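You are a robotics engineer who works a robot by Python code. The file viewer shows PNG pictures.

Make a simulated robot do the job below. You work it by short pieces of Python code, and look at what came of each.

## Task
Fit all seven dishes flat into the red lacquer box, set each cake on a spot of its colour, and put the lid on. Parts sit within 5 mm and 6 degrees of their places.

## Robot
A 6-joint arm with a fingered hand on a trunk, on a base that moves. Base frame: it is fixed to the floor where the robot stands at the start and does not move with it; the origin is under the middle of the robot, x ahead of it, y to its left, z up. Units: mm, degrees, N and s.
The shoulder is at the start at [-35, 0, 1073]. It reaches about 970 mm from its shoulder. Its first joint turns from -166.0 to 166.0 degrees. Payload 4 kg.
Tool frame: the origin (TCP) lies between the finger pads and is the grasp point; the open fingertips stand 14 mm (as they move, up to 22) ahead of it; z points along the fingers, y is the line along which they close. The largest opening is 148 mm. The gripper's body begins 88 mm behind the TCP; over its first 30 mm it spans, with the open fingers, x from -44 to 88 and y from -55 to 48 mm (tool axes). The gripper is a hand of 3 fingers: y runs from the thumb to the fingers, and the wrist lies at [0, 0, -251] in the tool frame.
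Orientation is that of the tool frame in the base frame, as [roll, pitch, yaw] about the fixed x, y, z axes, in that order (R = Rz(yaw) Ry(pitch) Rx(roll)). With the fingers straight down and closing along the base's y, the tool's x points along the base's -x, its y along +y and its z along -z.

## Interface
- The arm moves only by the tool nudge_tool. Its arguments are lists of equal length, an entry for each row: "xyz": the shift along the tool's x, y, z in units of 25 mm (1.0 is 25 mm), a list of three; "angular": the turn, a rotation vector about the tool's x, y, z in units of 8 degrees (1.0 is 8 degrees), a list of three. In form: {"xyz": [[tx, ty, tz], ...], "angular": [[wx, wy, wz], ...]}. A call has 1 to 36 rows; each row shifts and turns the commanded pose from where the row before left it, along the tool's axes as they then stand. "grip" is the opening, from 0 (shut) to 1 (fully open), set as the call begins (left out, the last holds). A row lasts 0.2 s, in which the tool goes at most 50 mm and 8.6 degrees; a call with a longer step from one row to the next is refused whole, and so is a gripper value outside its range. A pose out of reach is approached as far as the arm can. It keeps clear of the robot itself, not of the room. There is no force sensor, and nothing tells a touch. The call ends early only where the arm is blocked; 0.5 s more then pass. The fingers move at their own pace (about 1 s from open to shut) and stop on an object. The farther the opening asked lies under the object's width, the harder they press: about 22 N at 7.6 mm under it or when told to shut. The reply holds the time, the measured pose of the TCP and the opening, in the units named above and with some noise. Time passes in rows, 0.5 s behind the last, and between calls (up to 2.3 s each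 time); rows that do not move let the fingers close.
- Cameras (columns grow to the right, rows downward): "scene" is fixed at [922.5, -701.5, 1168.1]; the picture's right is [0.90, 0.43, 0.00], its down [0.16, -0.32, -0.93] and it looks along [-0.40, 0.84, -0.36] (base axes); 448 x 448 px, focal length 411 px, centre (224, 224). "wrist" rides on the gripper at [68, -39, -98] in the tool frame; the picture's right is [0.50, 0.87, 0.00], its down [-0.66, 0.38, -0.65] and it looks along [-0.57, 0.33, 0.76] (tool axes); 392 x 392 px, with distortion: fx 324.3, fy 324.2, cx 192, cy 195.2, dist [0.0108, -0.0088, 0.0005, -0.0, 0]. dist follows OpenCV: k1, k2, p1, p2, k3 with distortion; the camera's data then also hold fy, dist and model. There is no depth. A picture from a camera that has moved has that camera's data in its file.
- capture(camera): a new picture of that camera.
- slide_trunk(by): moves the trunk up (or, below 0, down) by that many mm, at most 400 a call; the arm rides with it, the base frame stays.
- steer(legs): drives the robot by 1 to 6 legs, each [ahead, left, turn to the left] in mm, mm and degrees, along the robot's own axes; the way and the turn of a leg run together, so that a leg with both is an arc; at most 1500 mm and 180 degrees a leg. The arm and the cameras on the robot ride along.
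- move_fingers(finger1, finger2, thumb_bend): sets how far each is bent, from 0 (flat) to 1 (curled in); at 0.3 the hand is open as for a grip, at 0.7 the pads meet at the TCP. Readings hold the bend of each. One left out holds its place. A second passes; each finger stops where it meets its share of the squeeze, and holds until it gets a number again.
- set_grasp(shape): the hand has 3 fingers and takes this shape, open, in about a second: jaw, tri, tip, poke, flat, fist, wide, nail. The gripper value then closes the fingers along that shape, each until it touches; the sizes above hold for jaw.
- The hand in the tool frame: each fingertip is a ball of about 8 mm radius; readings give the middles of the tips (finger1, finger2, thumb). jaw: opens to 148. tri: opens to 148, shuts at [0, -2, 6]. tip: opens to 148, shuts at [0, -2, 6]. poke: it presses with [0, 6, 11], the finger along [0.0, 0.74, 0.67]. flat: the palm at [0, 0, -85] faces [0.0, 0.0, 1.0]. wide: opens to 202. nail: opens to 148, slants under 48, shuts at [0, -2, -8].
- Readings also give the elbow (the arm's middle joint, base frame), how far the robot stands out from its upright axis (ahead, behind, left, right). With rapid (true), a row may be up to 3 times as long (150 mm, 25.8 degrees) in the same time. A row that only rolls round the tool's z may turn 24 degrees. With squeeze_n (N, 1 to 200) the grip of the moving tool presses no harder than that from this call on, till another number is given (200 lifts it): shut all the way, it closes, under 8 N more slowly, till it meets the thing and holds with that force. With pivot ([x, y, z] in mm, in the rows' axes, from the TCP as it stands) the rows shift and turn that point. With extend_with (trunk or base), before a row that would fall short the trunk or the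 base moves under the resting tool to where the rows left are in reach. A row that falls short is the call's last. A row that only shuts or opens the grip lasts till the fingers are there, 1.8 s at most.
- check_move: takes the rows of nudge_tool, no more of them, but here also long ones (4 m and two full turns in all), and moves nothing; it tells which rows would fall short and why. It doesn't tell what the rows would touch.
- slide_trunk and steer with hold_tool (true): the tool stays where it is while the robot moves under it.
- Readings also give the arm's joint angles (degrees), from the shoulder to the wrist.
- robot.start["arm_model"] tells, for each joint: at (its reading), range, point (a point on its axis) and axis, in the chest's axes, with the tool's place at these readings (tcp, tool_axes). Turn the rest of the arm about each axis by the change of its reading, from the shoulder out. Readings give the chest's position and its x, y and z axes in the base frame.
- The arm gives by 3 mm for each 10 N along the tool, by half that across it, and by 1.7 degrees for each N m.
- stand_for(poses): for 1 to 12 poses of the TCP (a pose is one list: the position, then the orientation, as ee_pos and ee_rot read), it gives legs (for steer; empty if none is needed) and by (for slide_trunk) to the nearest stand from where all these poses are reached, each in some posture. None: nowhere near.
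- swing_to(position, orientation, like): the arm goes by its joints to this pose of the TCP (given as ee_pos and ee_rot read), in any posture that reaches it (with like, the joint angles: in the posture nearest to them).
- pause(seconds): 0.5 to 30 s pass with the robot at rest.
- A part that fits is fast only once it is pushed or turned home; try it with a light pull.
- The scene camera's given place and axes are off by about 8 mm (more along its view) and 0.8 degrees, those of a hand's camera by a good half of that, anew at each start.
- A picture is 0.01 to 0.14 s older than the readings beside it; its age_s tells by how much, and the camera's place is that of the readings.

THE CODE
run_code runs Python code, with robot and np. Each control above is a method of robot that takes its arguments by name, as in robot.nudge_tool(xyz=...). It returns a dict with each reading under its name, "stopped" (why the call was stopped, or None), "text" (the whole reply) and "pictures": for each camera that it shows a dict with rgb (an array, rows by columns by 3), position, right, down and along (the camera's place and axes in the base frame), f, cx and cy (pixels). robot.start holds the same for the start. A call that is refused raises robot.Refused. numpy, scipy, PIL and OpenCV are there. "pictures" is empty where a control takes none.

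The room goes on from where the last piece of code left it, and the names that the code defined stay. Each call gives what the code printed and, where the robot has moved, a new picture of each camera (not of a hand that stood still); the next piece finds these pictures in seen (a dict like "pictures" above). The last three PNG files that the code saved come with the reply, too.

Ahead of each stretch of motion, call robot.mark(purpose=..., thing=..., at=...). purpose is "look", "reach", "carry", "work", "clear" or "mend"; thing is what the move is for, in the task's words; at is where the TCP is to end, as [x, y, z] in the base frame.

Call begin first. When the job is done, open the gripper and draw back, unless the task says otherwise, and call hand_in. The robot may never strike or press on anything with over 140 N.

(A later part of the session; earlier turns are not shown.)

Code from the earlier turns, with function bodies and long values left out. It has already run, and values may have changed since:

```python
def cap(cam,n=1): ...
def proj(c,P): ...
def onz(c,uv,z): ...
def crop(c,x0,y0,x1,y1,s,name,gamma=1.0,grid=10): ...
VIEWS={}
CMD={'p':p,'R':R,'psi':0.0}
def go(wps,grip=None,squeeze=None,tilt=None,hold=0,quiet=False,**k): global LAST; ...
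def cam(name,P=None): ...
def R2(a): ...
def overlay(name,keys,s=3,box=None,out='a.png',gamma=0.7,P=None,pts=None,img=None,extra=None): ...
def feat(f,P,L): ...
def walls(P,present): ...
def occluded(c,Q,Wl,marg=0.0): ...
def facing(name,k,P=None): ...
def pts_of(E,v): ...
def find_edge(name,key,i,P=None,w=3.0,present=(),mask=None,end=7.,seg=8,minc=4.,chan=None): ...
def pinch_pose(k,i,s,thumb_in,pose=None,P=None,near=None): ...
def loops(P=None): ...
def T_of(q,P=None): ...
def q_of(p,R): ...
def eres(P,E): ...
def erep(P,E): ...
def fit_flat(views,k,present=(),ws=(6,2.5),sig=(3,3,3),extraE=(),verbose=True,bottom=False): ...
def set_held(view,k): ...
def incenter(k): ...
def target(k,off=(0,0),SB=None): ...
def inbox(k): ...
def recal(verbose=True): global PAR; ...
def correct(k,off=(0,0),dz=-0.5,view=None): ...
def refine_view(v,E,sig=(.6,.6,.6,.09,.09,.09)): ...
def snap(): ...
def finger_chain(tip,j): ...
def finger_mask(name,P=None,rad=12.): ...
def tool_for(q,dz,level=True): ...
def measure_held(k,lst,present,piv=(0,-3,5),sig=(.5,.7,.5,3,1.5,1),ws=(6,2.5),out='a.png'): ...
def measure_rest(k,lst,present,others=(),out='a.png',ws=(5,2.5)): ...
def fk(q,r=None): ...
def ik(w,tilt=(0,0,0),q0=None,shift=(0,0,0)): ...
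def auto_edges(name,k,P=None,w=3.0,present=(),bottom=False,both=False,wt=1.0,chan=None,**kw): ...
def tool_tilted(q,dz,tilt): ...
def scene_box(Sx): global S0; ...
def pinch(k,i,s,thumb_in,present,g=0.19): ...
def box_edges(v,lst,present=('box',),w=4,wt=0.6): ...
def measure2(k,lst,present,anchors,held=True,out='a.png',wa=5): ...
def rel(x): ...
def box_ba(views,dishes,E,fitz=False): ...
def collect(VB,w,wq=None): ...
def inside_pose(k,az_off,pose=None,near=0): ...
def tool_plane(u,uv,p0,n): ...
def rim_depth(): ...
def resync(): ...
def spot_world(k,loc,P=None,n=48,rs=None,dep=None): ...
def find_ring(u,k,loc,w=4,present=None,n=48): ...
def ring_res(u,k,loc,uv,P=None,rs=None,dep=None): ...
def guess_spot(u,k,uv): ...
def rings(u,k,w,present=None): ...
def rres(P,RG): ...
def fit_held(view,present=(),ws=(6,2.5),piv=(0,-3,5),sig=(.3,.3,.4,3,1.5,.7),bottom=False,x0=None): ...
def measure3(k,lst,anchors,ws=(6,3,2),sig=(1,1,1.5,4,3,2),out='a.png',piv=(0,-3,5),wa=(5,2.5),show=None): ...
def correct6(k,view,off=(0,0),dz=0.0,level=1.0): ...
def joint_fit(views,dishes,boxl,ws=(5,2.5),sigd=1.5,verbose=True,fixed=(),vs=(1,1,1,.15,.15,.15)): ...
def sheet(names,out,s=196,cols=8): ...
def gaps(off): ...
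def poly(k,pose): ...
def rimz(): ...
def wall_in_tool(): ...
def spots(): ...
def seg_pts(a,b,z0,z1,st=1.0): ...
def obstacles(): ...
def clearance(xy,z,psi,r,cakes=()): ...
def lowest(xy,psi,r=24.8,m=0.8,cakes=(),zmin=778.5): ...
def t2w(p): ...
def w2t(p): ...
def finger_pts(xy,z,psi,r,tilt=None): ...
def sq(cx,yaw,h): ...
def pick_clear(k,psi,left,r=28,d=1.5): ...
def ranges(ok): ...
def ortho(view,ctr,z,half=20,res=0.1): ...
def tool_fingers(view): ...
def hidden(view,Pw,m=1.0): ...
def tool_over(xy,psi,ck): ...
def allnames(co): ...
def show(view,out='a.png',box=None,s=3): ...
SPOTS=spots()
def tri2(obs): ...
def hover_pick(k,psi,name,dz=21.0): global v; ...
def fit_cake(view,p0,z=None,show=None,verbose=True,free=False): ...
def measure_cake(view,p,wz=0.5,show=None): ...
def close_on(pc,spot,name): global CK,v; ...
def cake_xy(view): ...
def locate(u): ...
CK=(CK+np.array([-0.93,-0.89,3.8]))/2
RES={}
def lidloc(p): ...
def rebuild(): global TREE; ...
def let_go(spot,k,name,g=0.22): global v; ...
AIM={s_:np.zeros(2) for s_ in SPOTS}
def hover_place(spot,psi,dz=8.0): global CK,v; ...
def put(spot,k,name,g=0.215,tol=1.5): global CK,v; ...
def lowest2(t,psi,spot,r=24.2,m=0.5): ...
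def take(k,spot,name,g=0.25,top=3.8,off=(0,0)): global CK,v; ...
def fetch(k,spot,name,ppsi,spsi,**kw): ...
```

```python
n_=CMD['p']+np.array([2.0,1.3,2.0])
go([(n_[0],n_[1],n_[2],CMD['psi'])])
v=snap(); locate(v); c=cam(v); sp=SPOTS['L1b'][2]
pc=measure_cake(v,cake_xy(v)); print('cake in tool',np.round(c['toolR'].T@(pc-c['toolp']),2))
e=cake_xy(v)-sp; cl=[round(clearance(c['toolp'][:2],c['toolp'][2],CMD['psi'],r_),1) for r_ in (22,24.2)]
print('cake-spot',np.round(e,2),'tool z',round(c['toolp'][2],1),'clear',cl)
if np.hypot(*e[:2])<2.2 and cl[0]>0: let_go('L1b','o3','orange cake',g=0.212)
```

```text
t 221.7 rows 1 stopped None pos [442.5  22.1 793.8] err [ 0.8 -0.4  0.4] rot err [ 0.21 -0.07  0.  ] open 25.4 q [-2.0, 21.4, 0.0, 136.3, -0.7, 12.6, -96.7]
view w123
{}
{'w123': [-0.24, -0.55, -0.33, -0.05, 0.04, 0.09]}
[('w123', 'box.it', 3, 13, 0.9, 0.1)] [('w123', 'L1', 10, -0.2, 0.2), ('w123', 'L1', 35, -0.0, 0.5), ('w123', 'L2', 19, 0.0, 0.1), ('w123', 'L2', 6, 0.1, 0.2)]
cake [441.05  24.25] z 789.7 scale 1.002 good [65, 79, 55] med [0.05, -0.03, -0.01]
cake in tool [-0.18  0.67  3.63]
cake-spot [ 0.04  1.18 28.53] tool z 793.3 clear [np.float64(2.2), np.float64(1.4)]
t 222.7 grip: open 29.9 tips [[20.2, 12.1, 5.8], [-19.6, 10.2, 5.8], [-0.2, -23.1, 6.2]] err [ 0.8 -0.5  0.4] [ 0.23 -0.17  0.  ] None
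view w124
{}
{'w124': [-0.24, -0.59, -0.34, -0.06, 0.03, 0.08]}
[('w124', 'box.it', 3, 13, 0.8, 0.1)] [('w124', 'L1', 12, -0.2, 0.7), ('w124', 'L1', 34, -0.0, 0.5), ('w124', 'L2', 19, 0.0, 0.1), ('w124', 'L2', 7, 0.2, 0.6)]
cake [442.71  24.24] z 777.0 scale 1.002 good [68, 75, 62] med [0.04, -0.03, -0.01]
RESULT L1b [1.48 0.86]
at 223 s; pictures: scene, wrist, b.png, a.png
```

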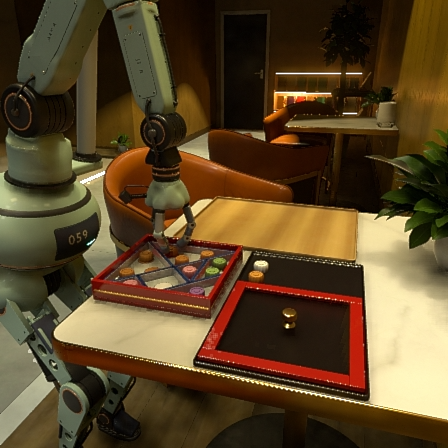

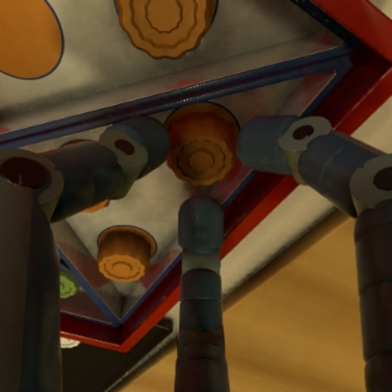

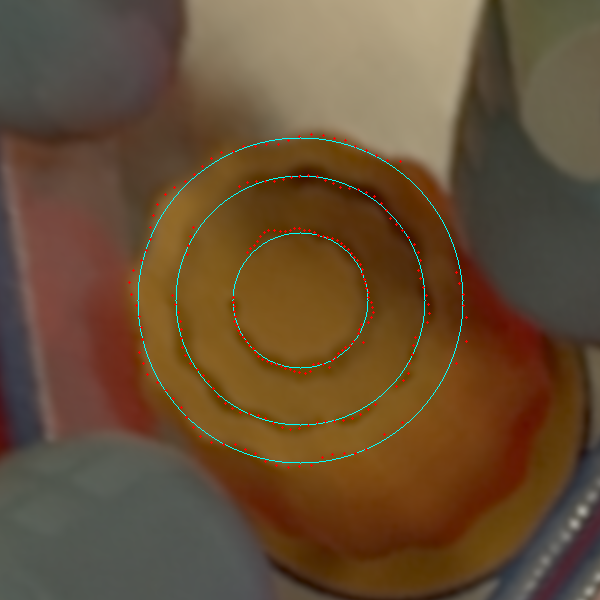

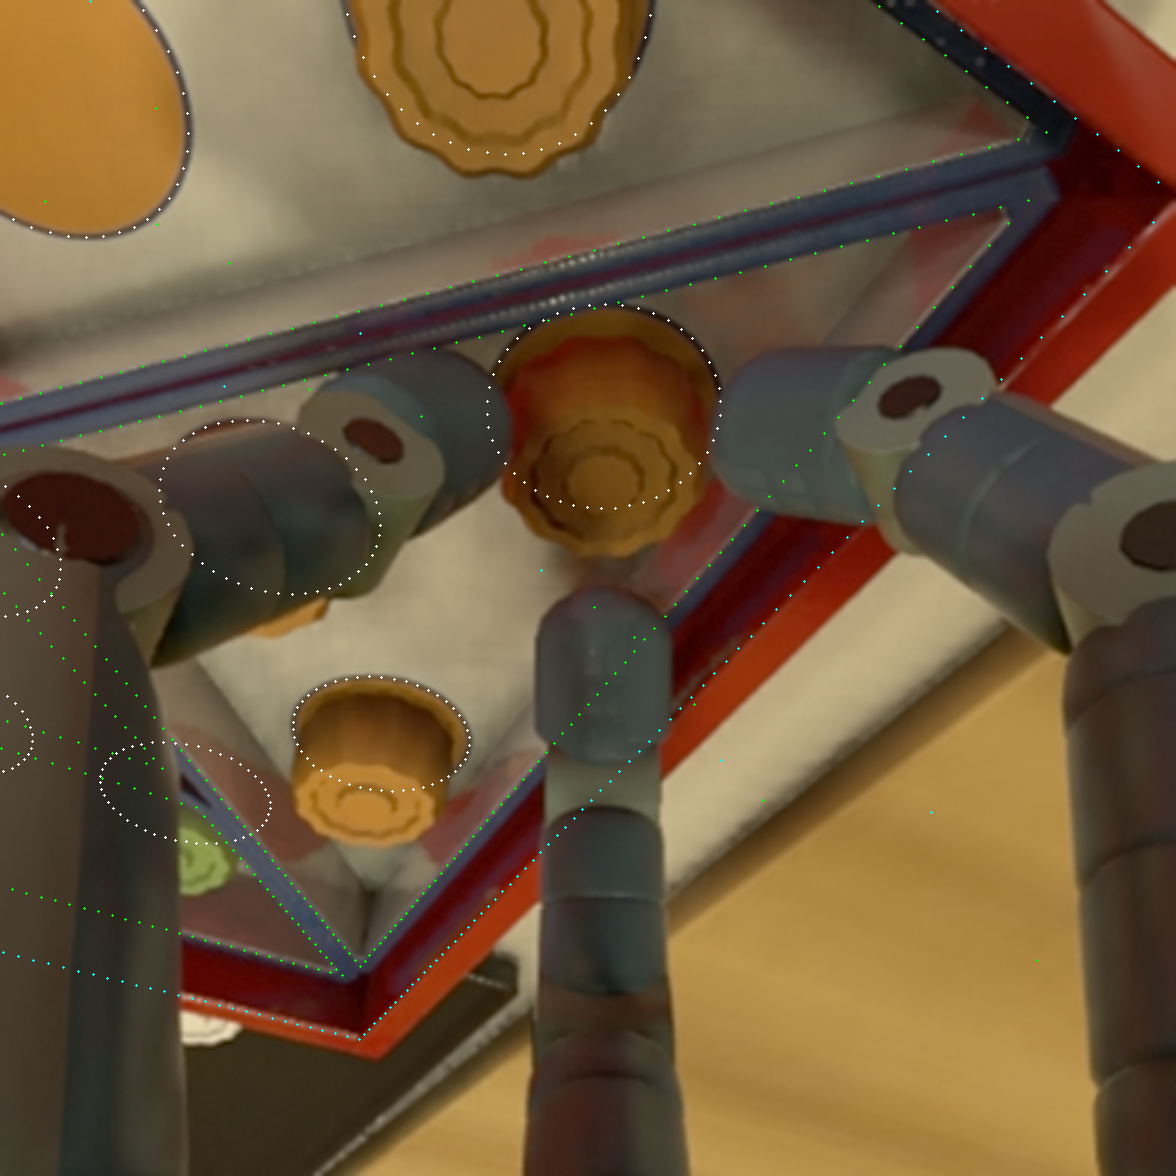

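```python
def put(spot,k,name,g=0.215,tol=2.2,gain=0.6):
    global v,CK
    sp=SPOTS[spot][2]; c=cam(v); psi=CMD['psi']
    dxy=(sp-cake_xy(v))[:2]+AIM[spot]; t=c['toolp'][:2]+dxy
    zl=lowest2(t,psi,spot)+0.6; zt=0.6*c['toolp'][2]+0.4*CMD['p'][2]; d=np.r_[gain*dxy,zl-zt]; print('step',np.round(d,1),'to',zl)
    n_=CMD['p']+d
    go([(n_[0],n_[1],n_[2]-0.55*d[2],psi),(n_[0],n_[1],n_[2],psi)],rad=2,vmax=7)
    v=snap(); locate(v); c=cam(v)
    e=cake_xy(v)-sp; cl=clearance(c['toolp'][:2],c['toolp'][2],psi,22.0)
    print('cake-spot',np.round(e,2),'tool z',round(c['toolp'][2],1),'clear',round(cl,1))
    if np.hypot(*(e[:2]))>tol or cl<-0.2: print('CHECK before opening'); show(v); return False
    return let_go(spot,k,name,g)
fetch('wh','Qa','white cake',-36,-46)
```

```text
t 225.0 rows 9 stopped None pos [651.1  56.5 792. ] err [0.  1.3 0.1] rot err [-0.08  0.06 -0.1 ] open 30.2 q [-4.8, 39.1, 0.0, 93.1, -1.4, 38.3, -48.4]
view w125
cake [651.41  54.74] z 770.9 scale 0.986 good [66, 75, 38] med [0.09, -0.04, 0.07]
moved [ 0.3 -0.5  0. ] offset [ -0.3  -0.5 -20.3]
cake [651.95  54.69] z 770.1 scale 0.992 good [69, 78, 39] med [0.08, -0.02, -0.02]
step [  0.2  -0.4 -17.4]
t 226.0 rows 3 stopped None pos [652.2  54.5 773.9] err [ 0.9 -0.3 -0.6] rot err [-0.08  0.06 -0.1 ] open 35.8 q [-4.8, 41.1, 0.0, 92.6, -1.5, 36.6, -48.4]
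view w126
cake [651.94  55.53] z 770.3 scale 1.002 good [53, 67, 41] med [0.06, 0.02, -0.06]
cake [651.86  55.53] z 770.4 scale 1.001 good [53, 67, 42] med [0.06, 0.02, -0.06]
offset [-0.1 -0.9 -4.2]
t 226.9 grip: open 25.1 tips [[19.1, 10.4, 5.6], [-17.9, 11.2, 5.9], [-0.2, -20.0, 5.6]] err [ 0.9 -0.3 -0.6] [ 0.  -0.  -0.1] None
view w127
cake [653.92  57.24] z 770.4 scale 1.001 good [47, 65, 33] med [0.13, 0.01, -0.07]
cake in tool [-0.96  1.9   4.24] by tips [0.37 0.95]
lowest 791.5
t 229.1 rows 9 stopped None pos [ 507.  -105.7  802.1] err [1.3 0.9 0.1] rot err [0.   0.28 0.1 ] open 25.2 q [16.0, 26.3, 0.0, 120.8, 6.5, 23.9, -66.2]
view w128
{}
{'w128': [0.23, 0.37, -0.87, -0.38, -0.15, 0.02]}
[('w128', 'box.ot', 1, 4, -1.3, 0.1), ('w128', 'M.ot', 1, 18, 0.8, 0.0)] [('w128', 'P', 4, -0.1, 0.2), ('w128', 'Q', 21, -0.2, 0.1), ('w128', 'S2', 19, 0.1, 0.4), ('w128', 'L1', 6, 0.2, 0.1), ('w128', 'L2', 8, 0.3, 0.1)]
cake [ 509.02 -103.87] z 797.9 scale 1.004 good [49, 71, 43] med [0.1, -0.04, -0.01]
cake in tool [-0.84  1.79  3.86] was [-0.96  1.9   4.24]
cake-spot [ 1.32  2.06 36.76]
at 229 s; pictures: scene, wrist, b.png, a.png
```

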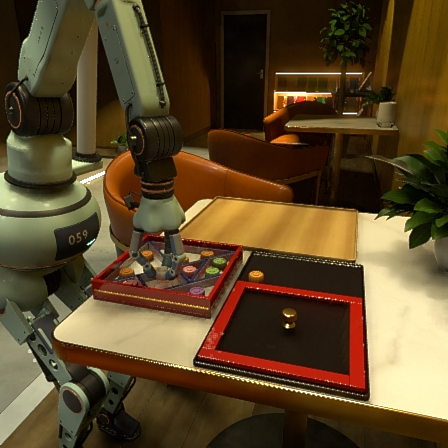

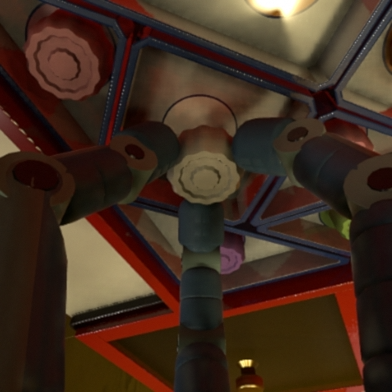

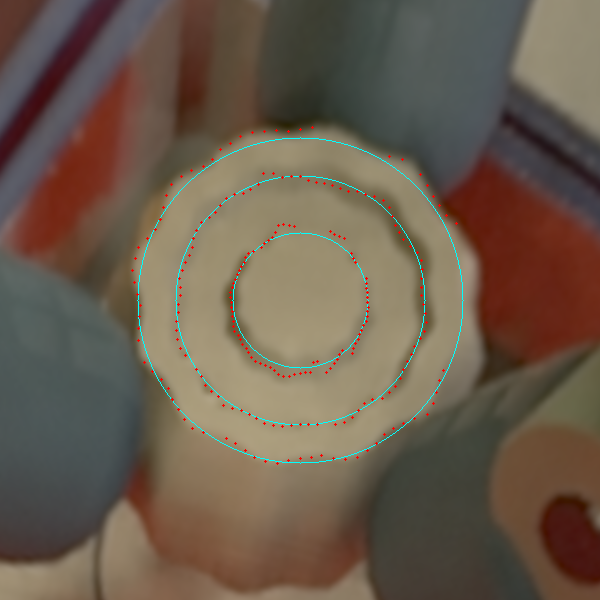

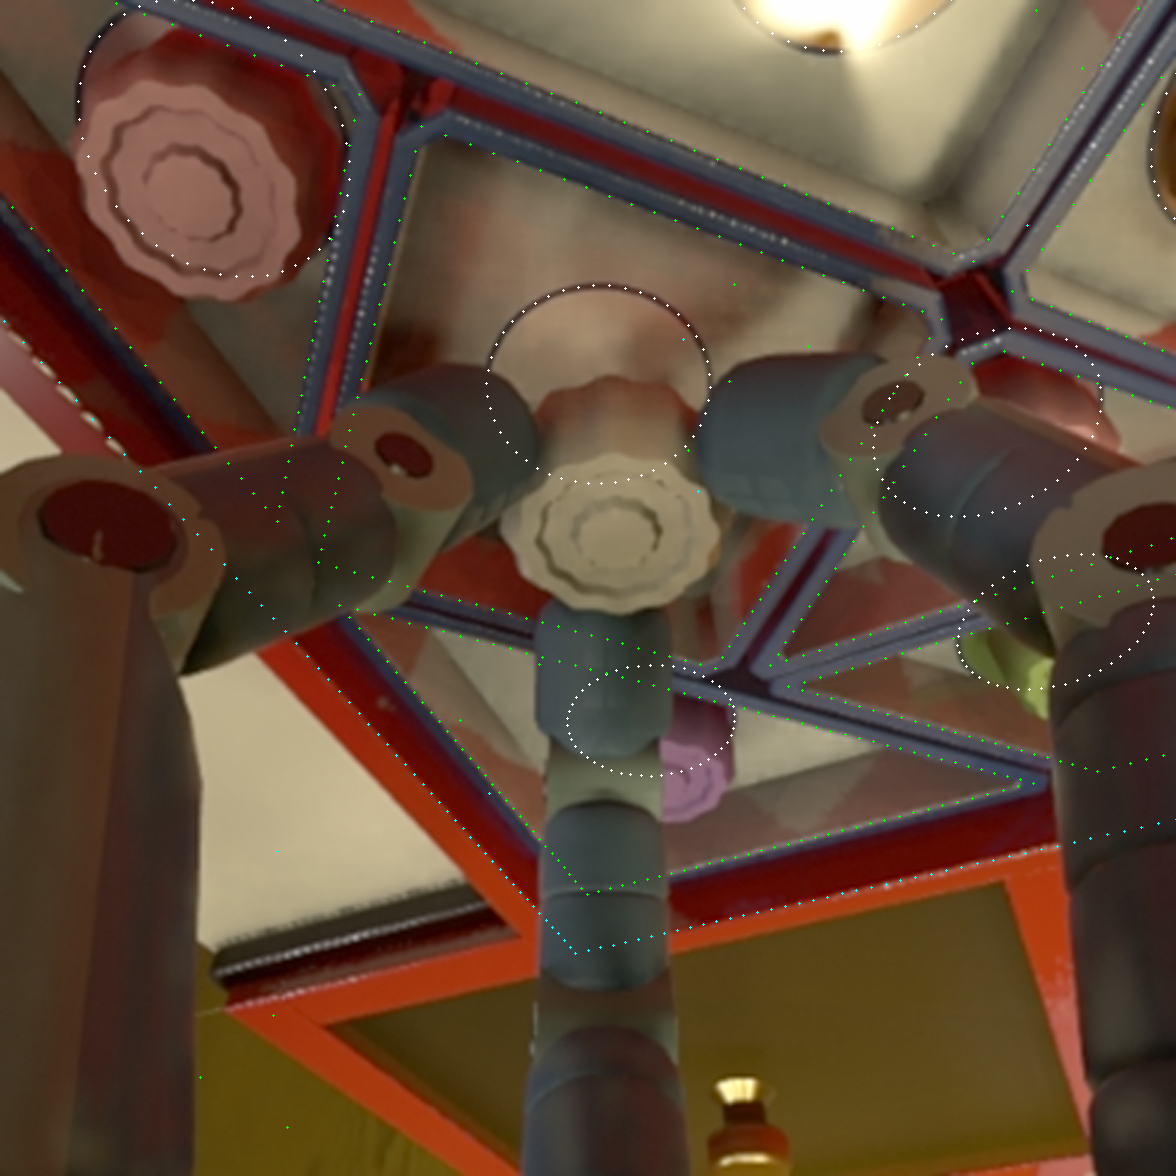

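```python
put('Qa','wh','white cake',g=0.222,gain=0.75)
```

```text
step [ -1.   -1.5 -10. ] to 791.85
t 230.3 rows 4 stopped None pos [ 503.8 -106.6  792.8] err [-1.   1.5  0.8] rot err [-0.07  0.21  0.1 ] open 24.7 q [16.3, 27.6, 0.0, 121.2, 6.9, 22.3, -66.8]
view w129
{}
{'w129': [1.25, -0.3, -0.25, -0.47, -0.11, -0.12]}
[('w129', 'box.ot', 1, 3, -1.3, 0.1), ('w129', 'M.ot', 1, 18, 0.7, 0.1), ('w129', 'P.ot', 0, 8, -0.8, 0.1)] [('w129', 'P', 4, 0.0, 0.1), ('w129', 'Q', 15, -0.2, 0.7), ('w129', 'S2', 16, 0.2, 0.6), ('w129', 'L2', 16, 0.3, 0.1)]
cake-spot [-1.67  0.59 26.29] tool z 791.3 clear 1.8
t 231.3 grip: open 31.8 tips [[21.0, 11.7, 5.6], [-21.2, 12.4, 6.4], [-0.2, -24.1, 6.5]] err [-0.8  1.6  0.9] [-0.07  0.21  0.1 ] None
view w130
{}
{'w130': [1.33, -0.37, -0.28, -0.45, -0.11, -0.12]}
[('w130', 'box.ot', 1, 2, -1.1, 0.1), ('w130', 'M.ot', 1, 19, 0.7, 0.0), ('w130', 'P.ot', 0, 9, -0.7, 0.1)] [('w130', 'P', 4, -0.0, 0.1), ('w130', 'Q', 16, -0.2, 0.5), ('w130', 'S2', 16, 0.2, 0.5), ('w130', 'L2', 15, 0.3, 0.1)]
cake [ 508.2  -102.64] z 777.0 scale 0.995 good [59, 73, 57] med [0.06, -0.04, 0.04]
RESULT Qa [0.41 3.29]
at 231 s; pictures: scene, wrist, b.png, a.png
```

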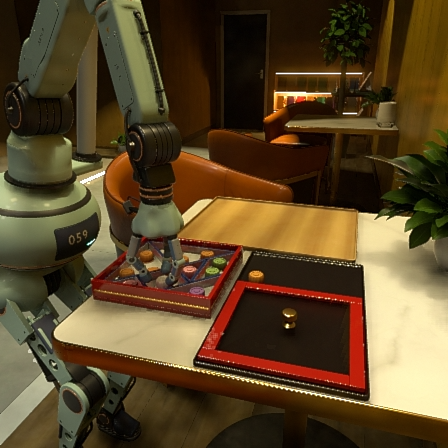

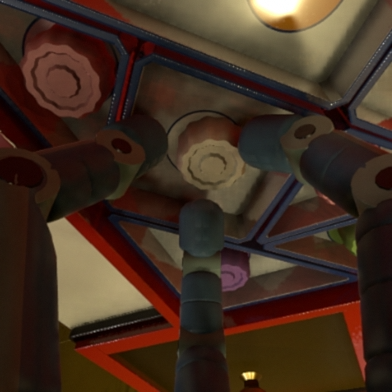

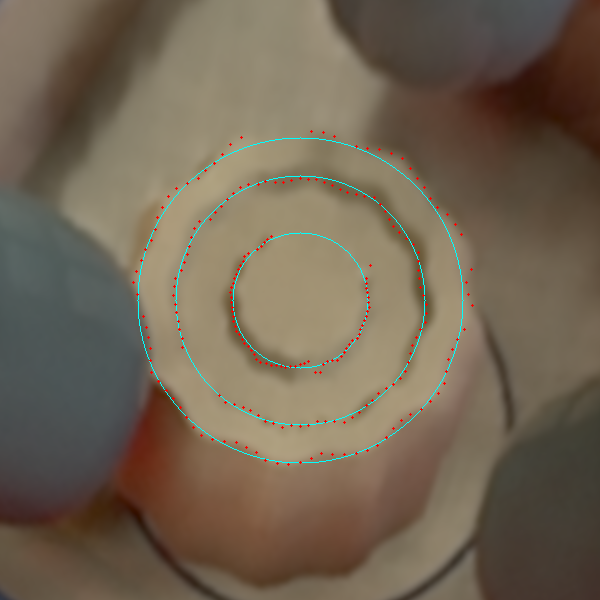

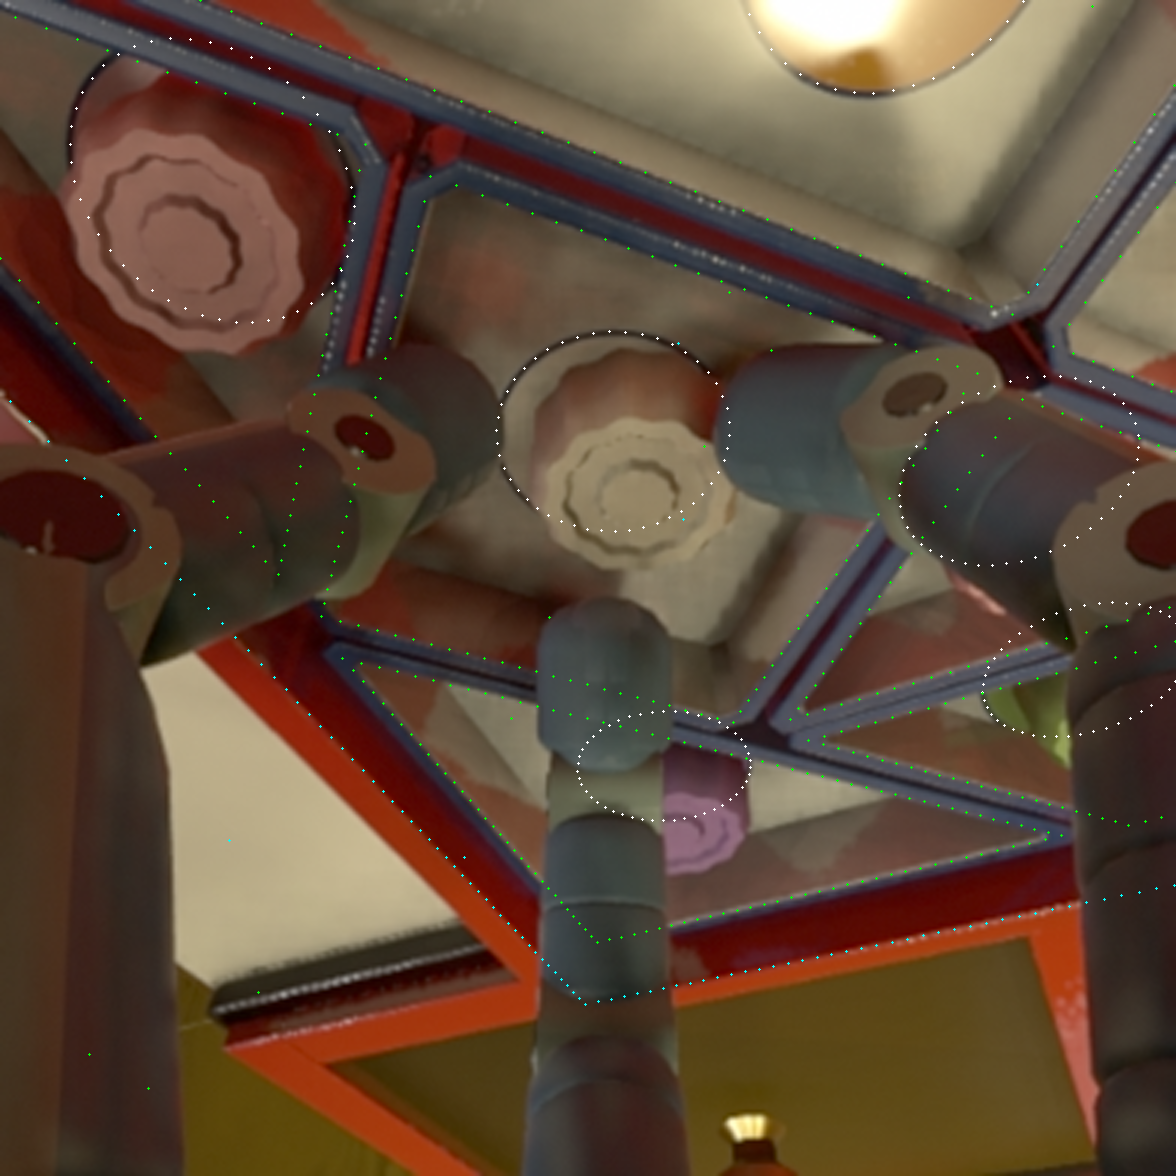

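```python
fetch('o1','L2a','orange cake',-50,-19)
```

```text
t 233.4 rows 8 stopped None pos [660.1   6.9 791.7] err [ 0.9  1.3 -0.2] rot err [-0.14  0.01 -0.1 ] open 32.3 q [0.2, 39.6, 0.0, 91.7, -0.1, 38.9, -40.4]
view w131
cake [659.63   5.88] z 770.9 scale 0.997 good [70, 69, 54] med [0.01, 0.01, -0.01]
moved [0.4 0.3 0. ] offset [  1.2  -1.7 -21.4]
cake [659.76   5.84] z 770.7 scale 0.998 good [70, 68, 51] med [0.01, -0.0, -0.01]
step [  0.9  -1.2 -17.7]
t 234.4 rows 3 stopped None pos [659.5   5.7 773.2] err [-0.6  1.3 -1. ] rot err [-0.08 -0.06 -0.1 ] open 35.9 q [0.4, 41.7, 0.0, 91.3, -0.1, 37.2, -40.6]
view w132
cake [658.93   5.62] z 770.7 scale 1.0 good [64, 49, 64] med [0.02, -0.05, -0.03]
cake [658.92   5.62] z 770.7 scale 1.0 good [64, 49, 64] med [0.02, -0.05, -0.03]
offset [ 0.3 -0.1 -2.3]
t 235.5 grip: open 24.2 tips [[18.1, 10.3, 6.0], [-18.4, 11.5, 6.7], [-0.4, -19.8, 6.1]] err [-0.6  1.4 -0.9] [-0.08 -0.06 -0.1 ] None
view w133
cake [659.57   5.65] z 770.8 scale 1.001 good [55, 41, 75] med [0.02, -0.07, -0.0]
cake in tool [-0.63  0.63  2.21] by tips [-0.5   0.97]
lowest 788.0
t 237.8 rows 9 stopped None pos [451.7 -58.8 802.3] err [1.  1.  0.3] rot err [0.03 0.09 0.  ] open 24.3 q [11.4, 21.2, 0.0, 133.5, 6.7, 16.1, -89.0]
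view w134
{}
{'w134': [-0.21, 0.01, -0.32, -0.19, -0.0, 0.06]}
[('w134', 'M.ot', 1, 12, 0.8, 0.1), ('w134', 'L2.ot', 1, 3, -0.7, 0.4)] [('w134', 'Q', 5, 0.0, 0.7), ('w134', 'S2', 4, -0.1, 0.2), ('w134', 'L1', 6, 0.0, 0.3), ('w134', 'L1', 21, 0.2, 0.7), ('w134', 'L2', 21, -0.0, 0.3), ('w134', 'L2', 24, 0.3, 0.4), ('w134', 'L2', 29, 0.0, 0.4)]
cake [451.22 -58.03] z 799.2 scale 0.997 good [59, 68, 64] med [0.06, -0.05, 0.04]
cake in tool [-0.93  0.84  2.52] was [-0.63  0.63  2.21]
cake-spot [-0.05  1.56 38.4 ]
at 238 s; pictures: scene, wrist, b.png, a.png
```

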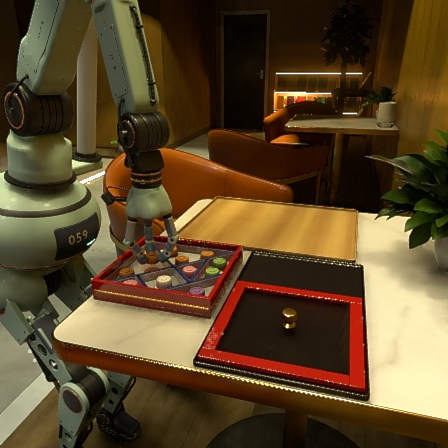

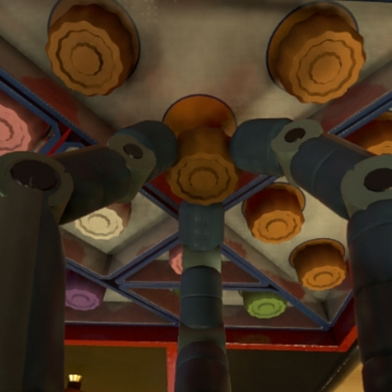

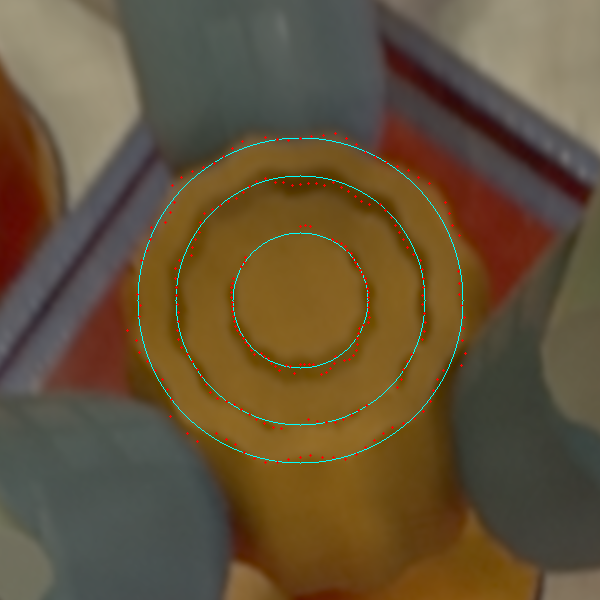

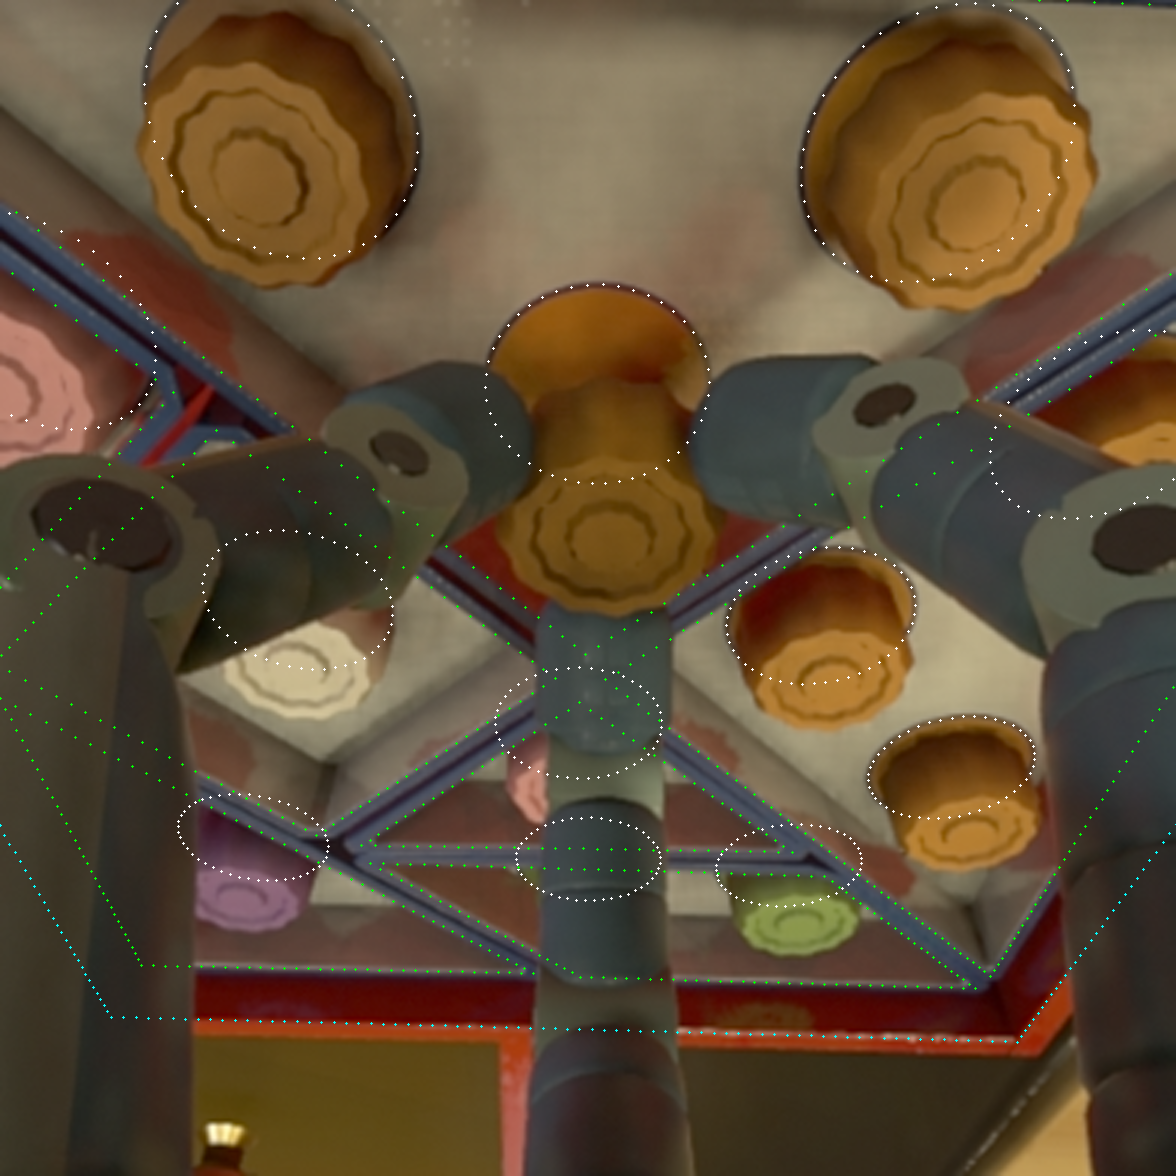

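```python
AIM['L2a']=np.array([-0.2,-0.2])
put('L2a','o1','orange cake',gain=0.7)
print({k:np.round(x,1).tolist() for k,x in RES.items()})
```

```text
step [ -0.1  -1.2 -14.3] to 787.6
t 238.9 rows 5 stopped None pos [450.4 -61.  788.3] err [-0.2 -0.   0.6] rot err [0.03 0.09 0.  ] open 24.3 q [11.5, 23.5, 0.0, 133.2, 7.6, 14.1, -90.0]
view w135
{}
{'w135': [0.85, 1.04, 0.87, -0.12, 0.15, 0.09]}
[('w135', 'box.it', 3, 12, 0.7, 0.1), ('w135', 'M.ot', 1, 12, 0.8, 0.1), ('w135', 'Q.ot', 3, 7, -0.8, 0.1)] [('w135', 'Q', 11, -0.2, 0.9), ('w135', 'L1', 11, -0.0, 0.7), ('w135', 'L1', 18, -0.0, 0.1), ('w135', 'L2', 13, -0.0, 0.1), ('w135', 'L2', 27, 0.3, 0.2), ('w135', 'L2', 31, 0.0, 0.4)]
cake-spot [-0.25  0.19 24.79] tool z 788.1 clear 2.2
t 239.9 grip: open 30.5 tips [[20.7, 11.6, 5.9], [-20.7, 11.6, 7.1], [-0.6, -24.0, 6.5]] err [-0.2 -0.   0.9] [0.03 0.09 0.  ] None
view w136
{}
{'w136': [0.83, 1.1, 0.96, -0.14, 0.16, 0.08]}
[('w136', 'box.it', 3, 12, 0.7, 0.1), ('w136', 'M.ot', 1, 12, 0.8, 0.1), ('w136', 'Q.ot', 3, 7, -0.8, 0.0)] [('w136', 'Q', 13, -0.2, 0.6), ('w136', 'L1', 13, 0.2, 0.6), ('w136', 'L1', 20, 0.0, 0.1), ('w136', 'L2', 16, 0.0, 0.1), ('w136', 'L2', 27, 0.4, 0.3), ('w136', 'L2', 28, -0.0, 0.2)]
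cake [450.87 -59.07] z 777.0 scale 1.001 good [69, 81, 63] med [0.06, -0.02, -0.01]
RESULT L2a [-0.23  0.56]
{'L1c': [1.3, 0.4], 'S1a': [2.2, 0.9], 'Pa': [-2.7, 2.6], 'S2a': [1.2, 1.1], 'L2b': [1.8, 1.2], 'Pb': [-0.7, -0.3], 'L2c': [1.4, 1.3], 'Ma': [-0.4, 1.3], 'L1b': [1.5, 0.9], 'Qa': [0.4, 3.3], 'L2a': [-0.2, 0.6]}
at 240 s; pictures: scene, wrist, b.png, a.png
```

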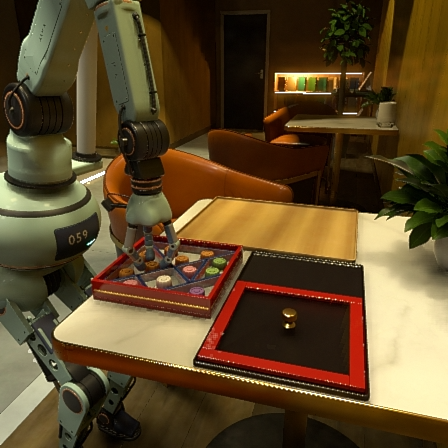

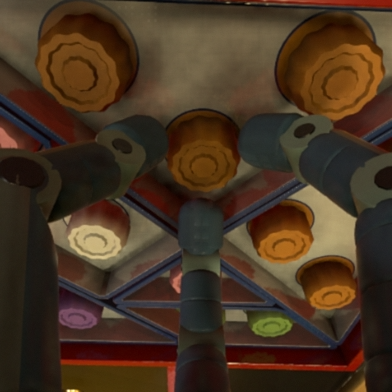

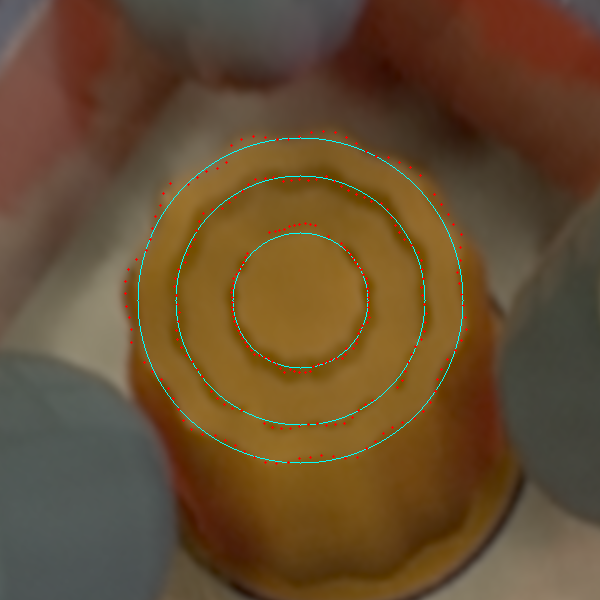

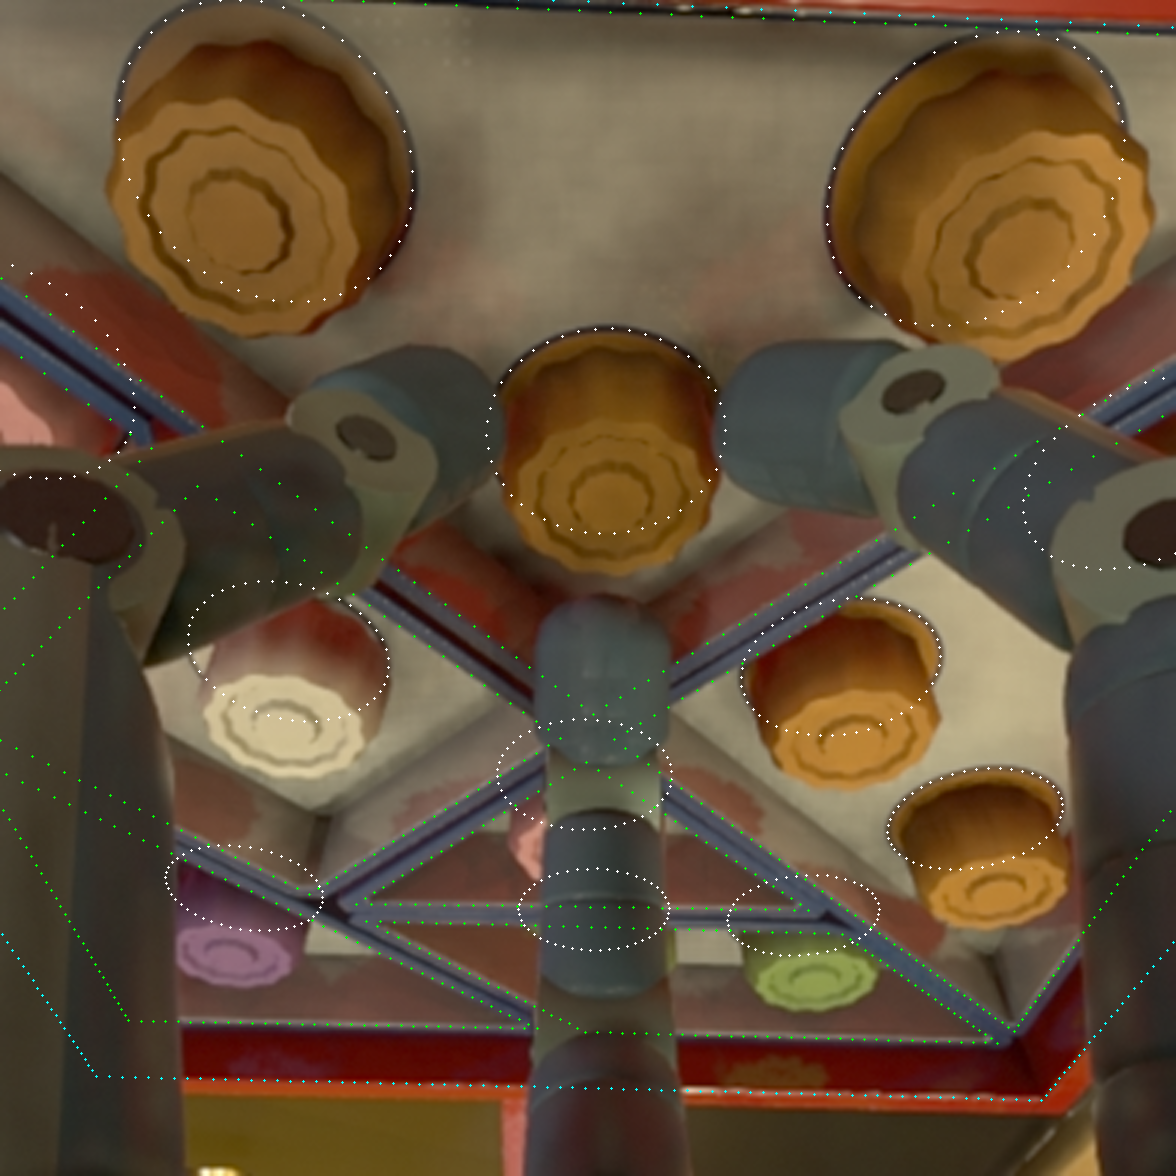

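```python
crop(VIEWS['w117'],290,290,370,370,12,'a.png',gamma=0.55)
crop(VIEWS['w86'],260,315,340,392,12,'b.png',gamma=0.55)
c=cap('scene',8); crop(c,270,298,310,342,22,'c.png',gamma=0.55,grid=5)
for n in ['w117','w86','scene']:
    print(n,np.round(proj(cam(n),np.array([[769.8,-125.7,z] for z in (787.5,780,770,762)])),1).tolist())
```

```text
w117 [[334.0, 346.7], [330.7, 336.3], [326.7, 323.2], [323.6, 313.3]]
w86 [[303.3, 366.2], [301.0, 356.4], [298.0, 343.9], [295.7, 334.5]]
scene [[289.2, 312.0], [289.0, 315.9], [288.6, 321.0], [288.4, 325.0]]
at 240 s; pictures: a.png, b.png, c.png
```

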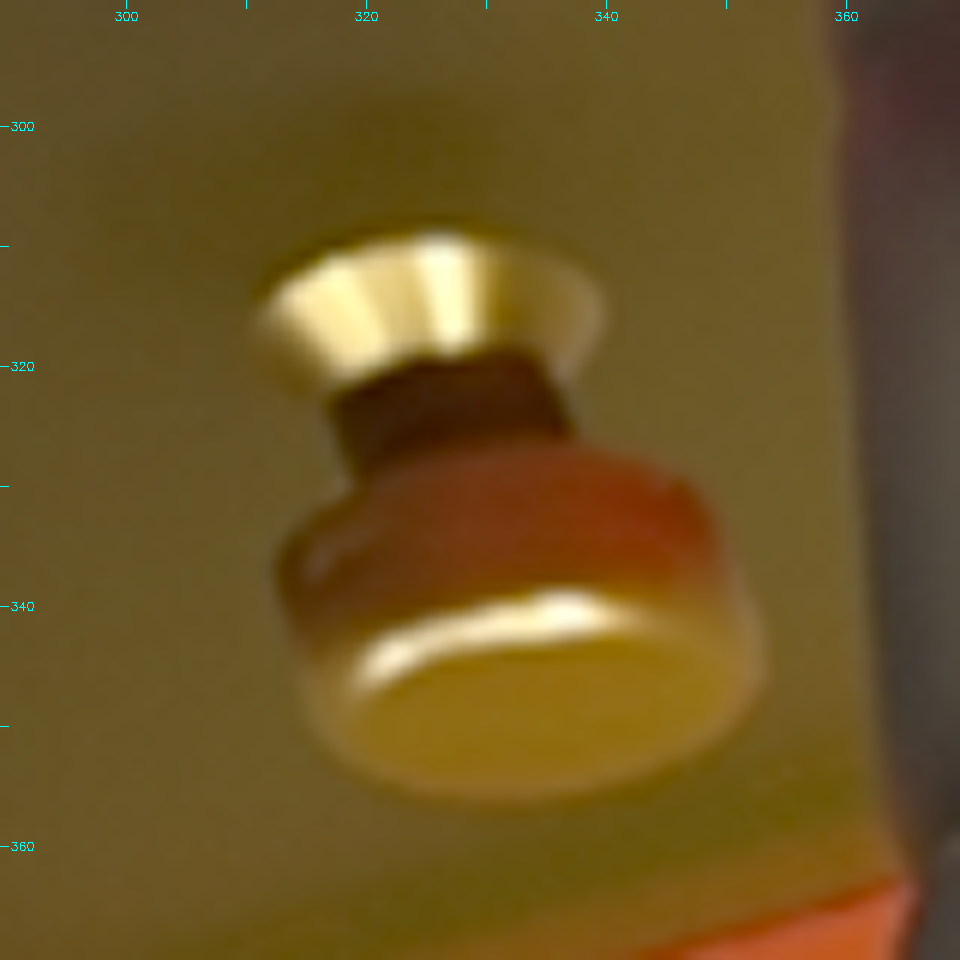

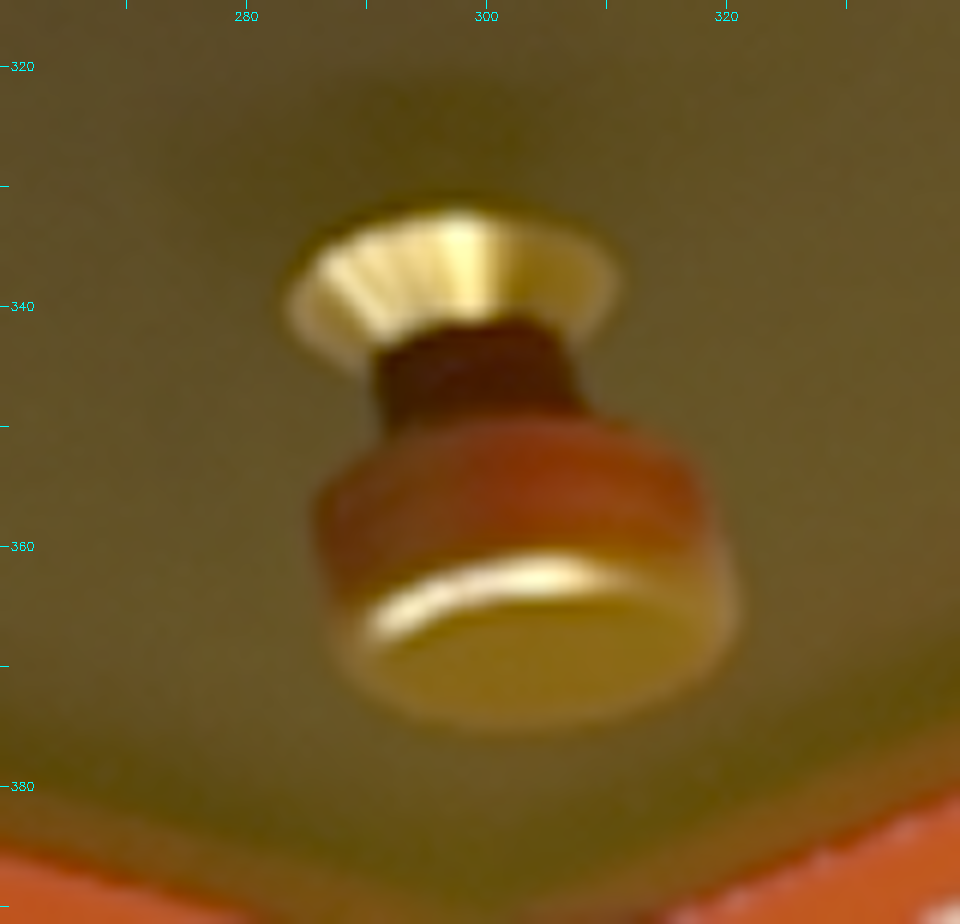

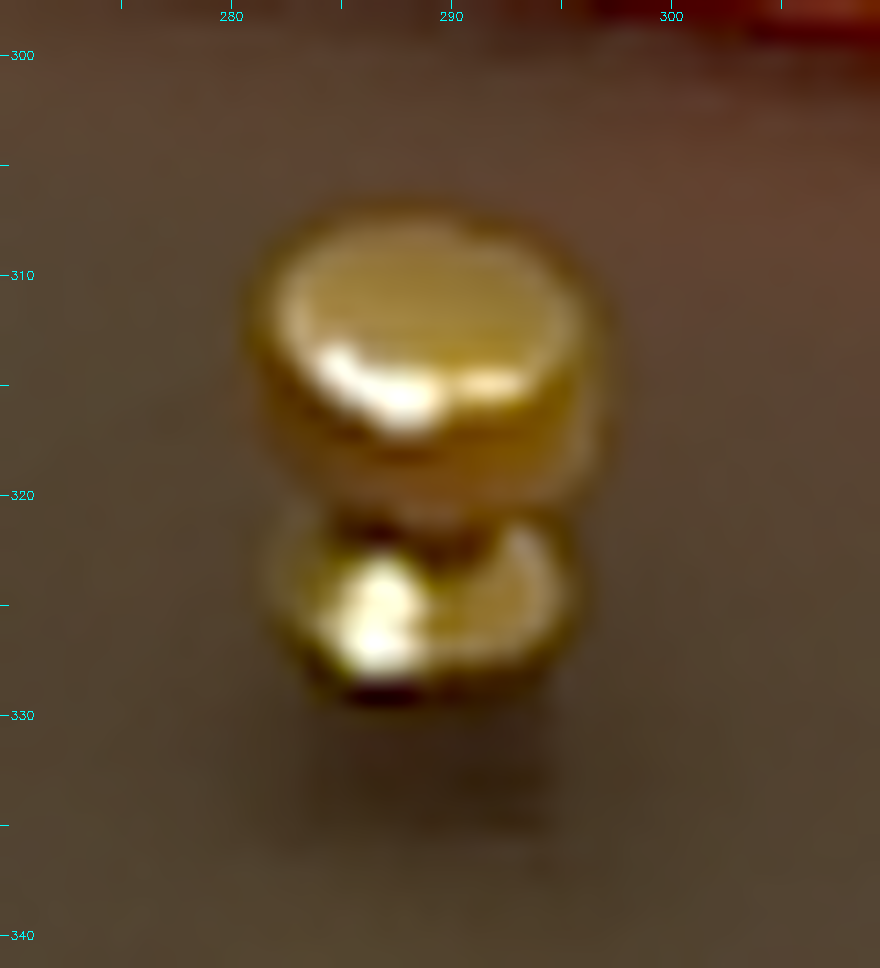

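```python
kn=np.array([769.3,-125.8,788.0])
robot.mark(purpose='reach',thing='lid',at=[769.3,-125.8,788.0])
go([(CMD['p'][0],CMD['p'][1],826,CMD['psi']),(kn[0],kn[1],826,-65),(kn[0],kn[1],809,-65)],rad=18)
v=snap()
print([k for k in loops().keys() if 'lid' in k])
overlay(v,[k for k in loops().keys() if 'lid' in k],out='a.png',pts=proj(cam(v),np.array([[kn[0]+12*np.cos(a),kn[1]+12*np.sin(a),z] for a in np.arange(0,6.28,0.2) for z in (787,778)])))
```

```text
t 242.7 rows 11 stopped None pos [ 768. -125.  810.] err [-1.3  0.8  1. ] rot err [ 0.18  0.08 -0.1 ] open 30.4 q [11.6, 56.4, 0.0, 52.3, 2.3, 61.9, -37.7]
view w137
['lid.ot', 'lid.it']
at 243 s; pictures: scene, wrist, a.png
```

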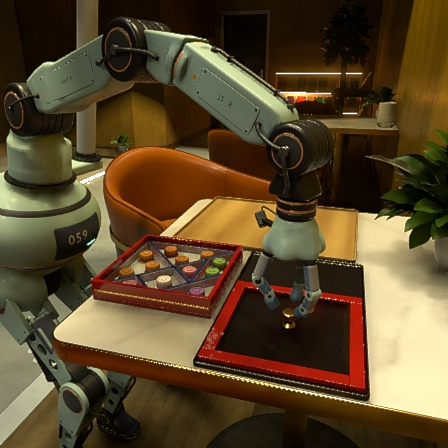

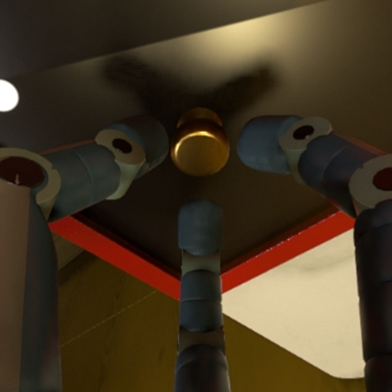

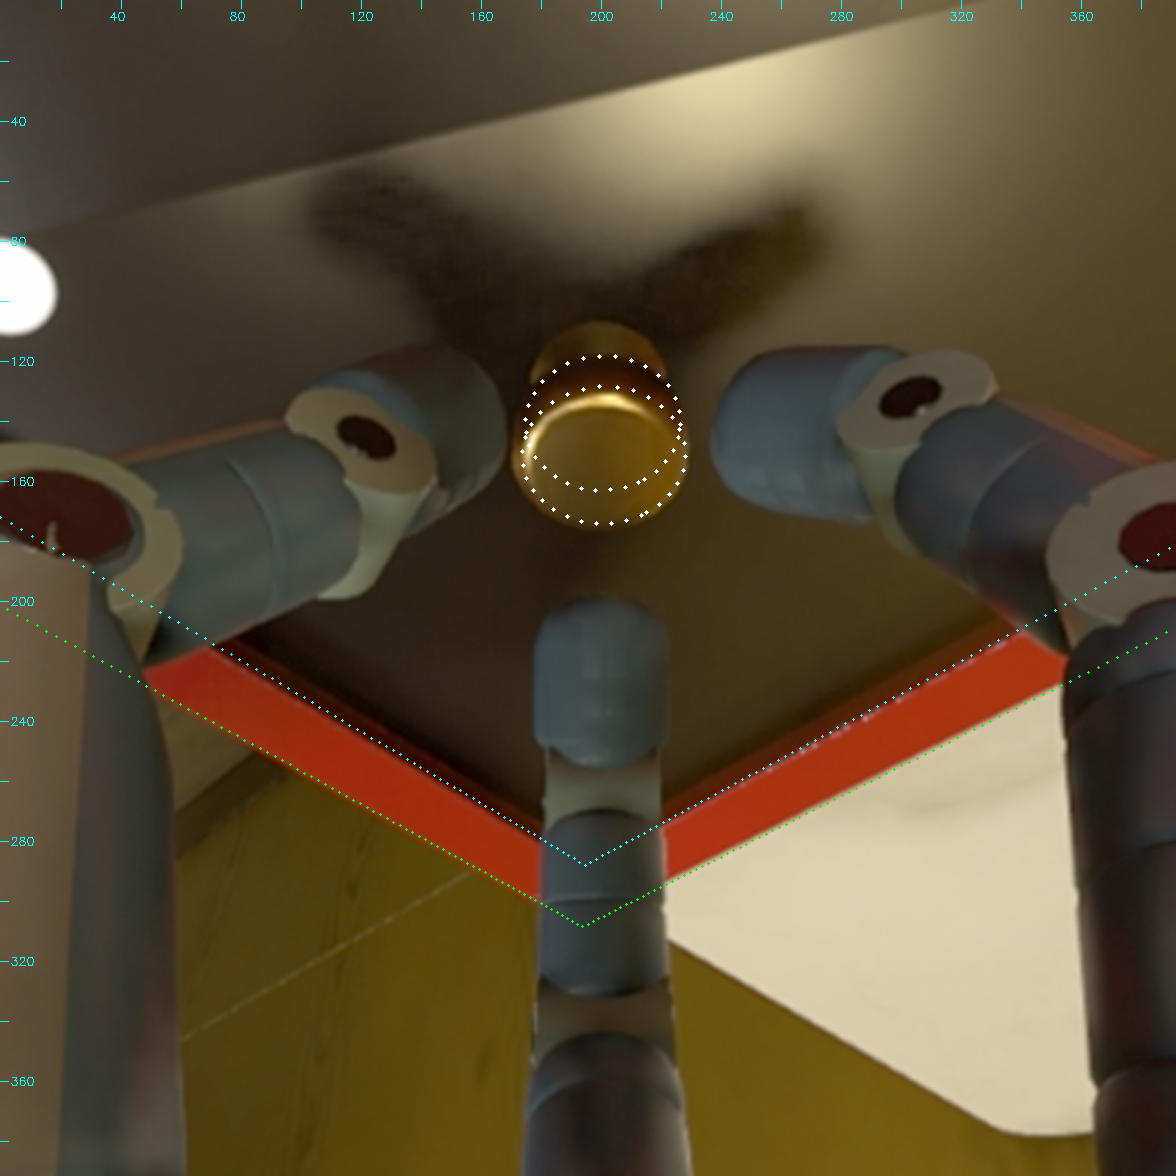

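```python
c=cap('scene',8); crop(c,85,225,250,325,8,'c.png',gamma=0.7); SC0=c
crop(VIEWS[v],160,100,240,185,12,'a.png',gamma=0.5)
c=cam(v)
for z in (786,787): print(z,[np.round(np.ravel(onz(c,np.array(uv,float),z))[:2],1).tolist() for uv in [(170.3,152),(229,152),(200,176)]])
print(c['toolp'],CMD['p'])
```

```text
786 [[761.9, -137.2], [776.8, -115.6], [780.7, -133.8]]
787 [[761.4, -136.8], [776.2, -115.4], [780.0, -133.4]]
[ 767.80517942 -124.43866171  810.12135907] [ 769.3 -125.8  809. ]
at 243 s; pictures: c.png, a.png
```

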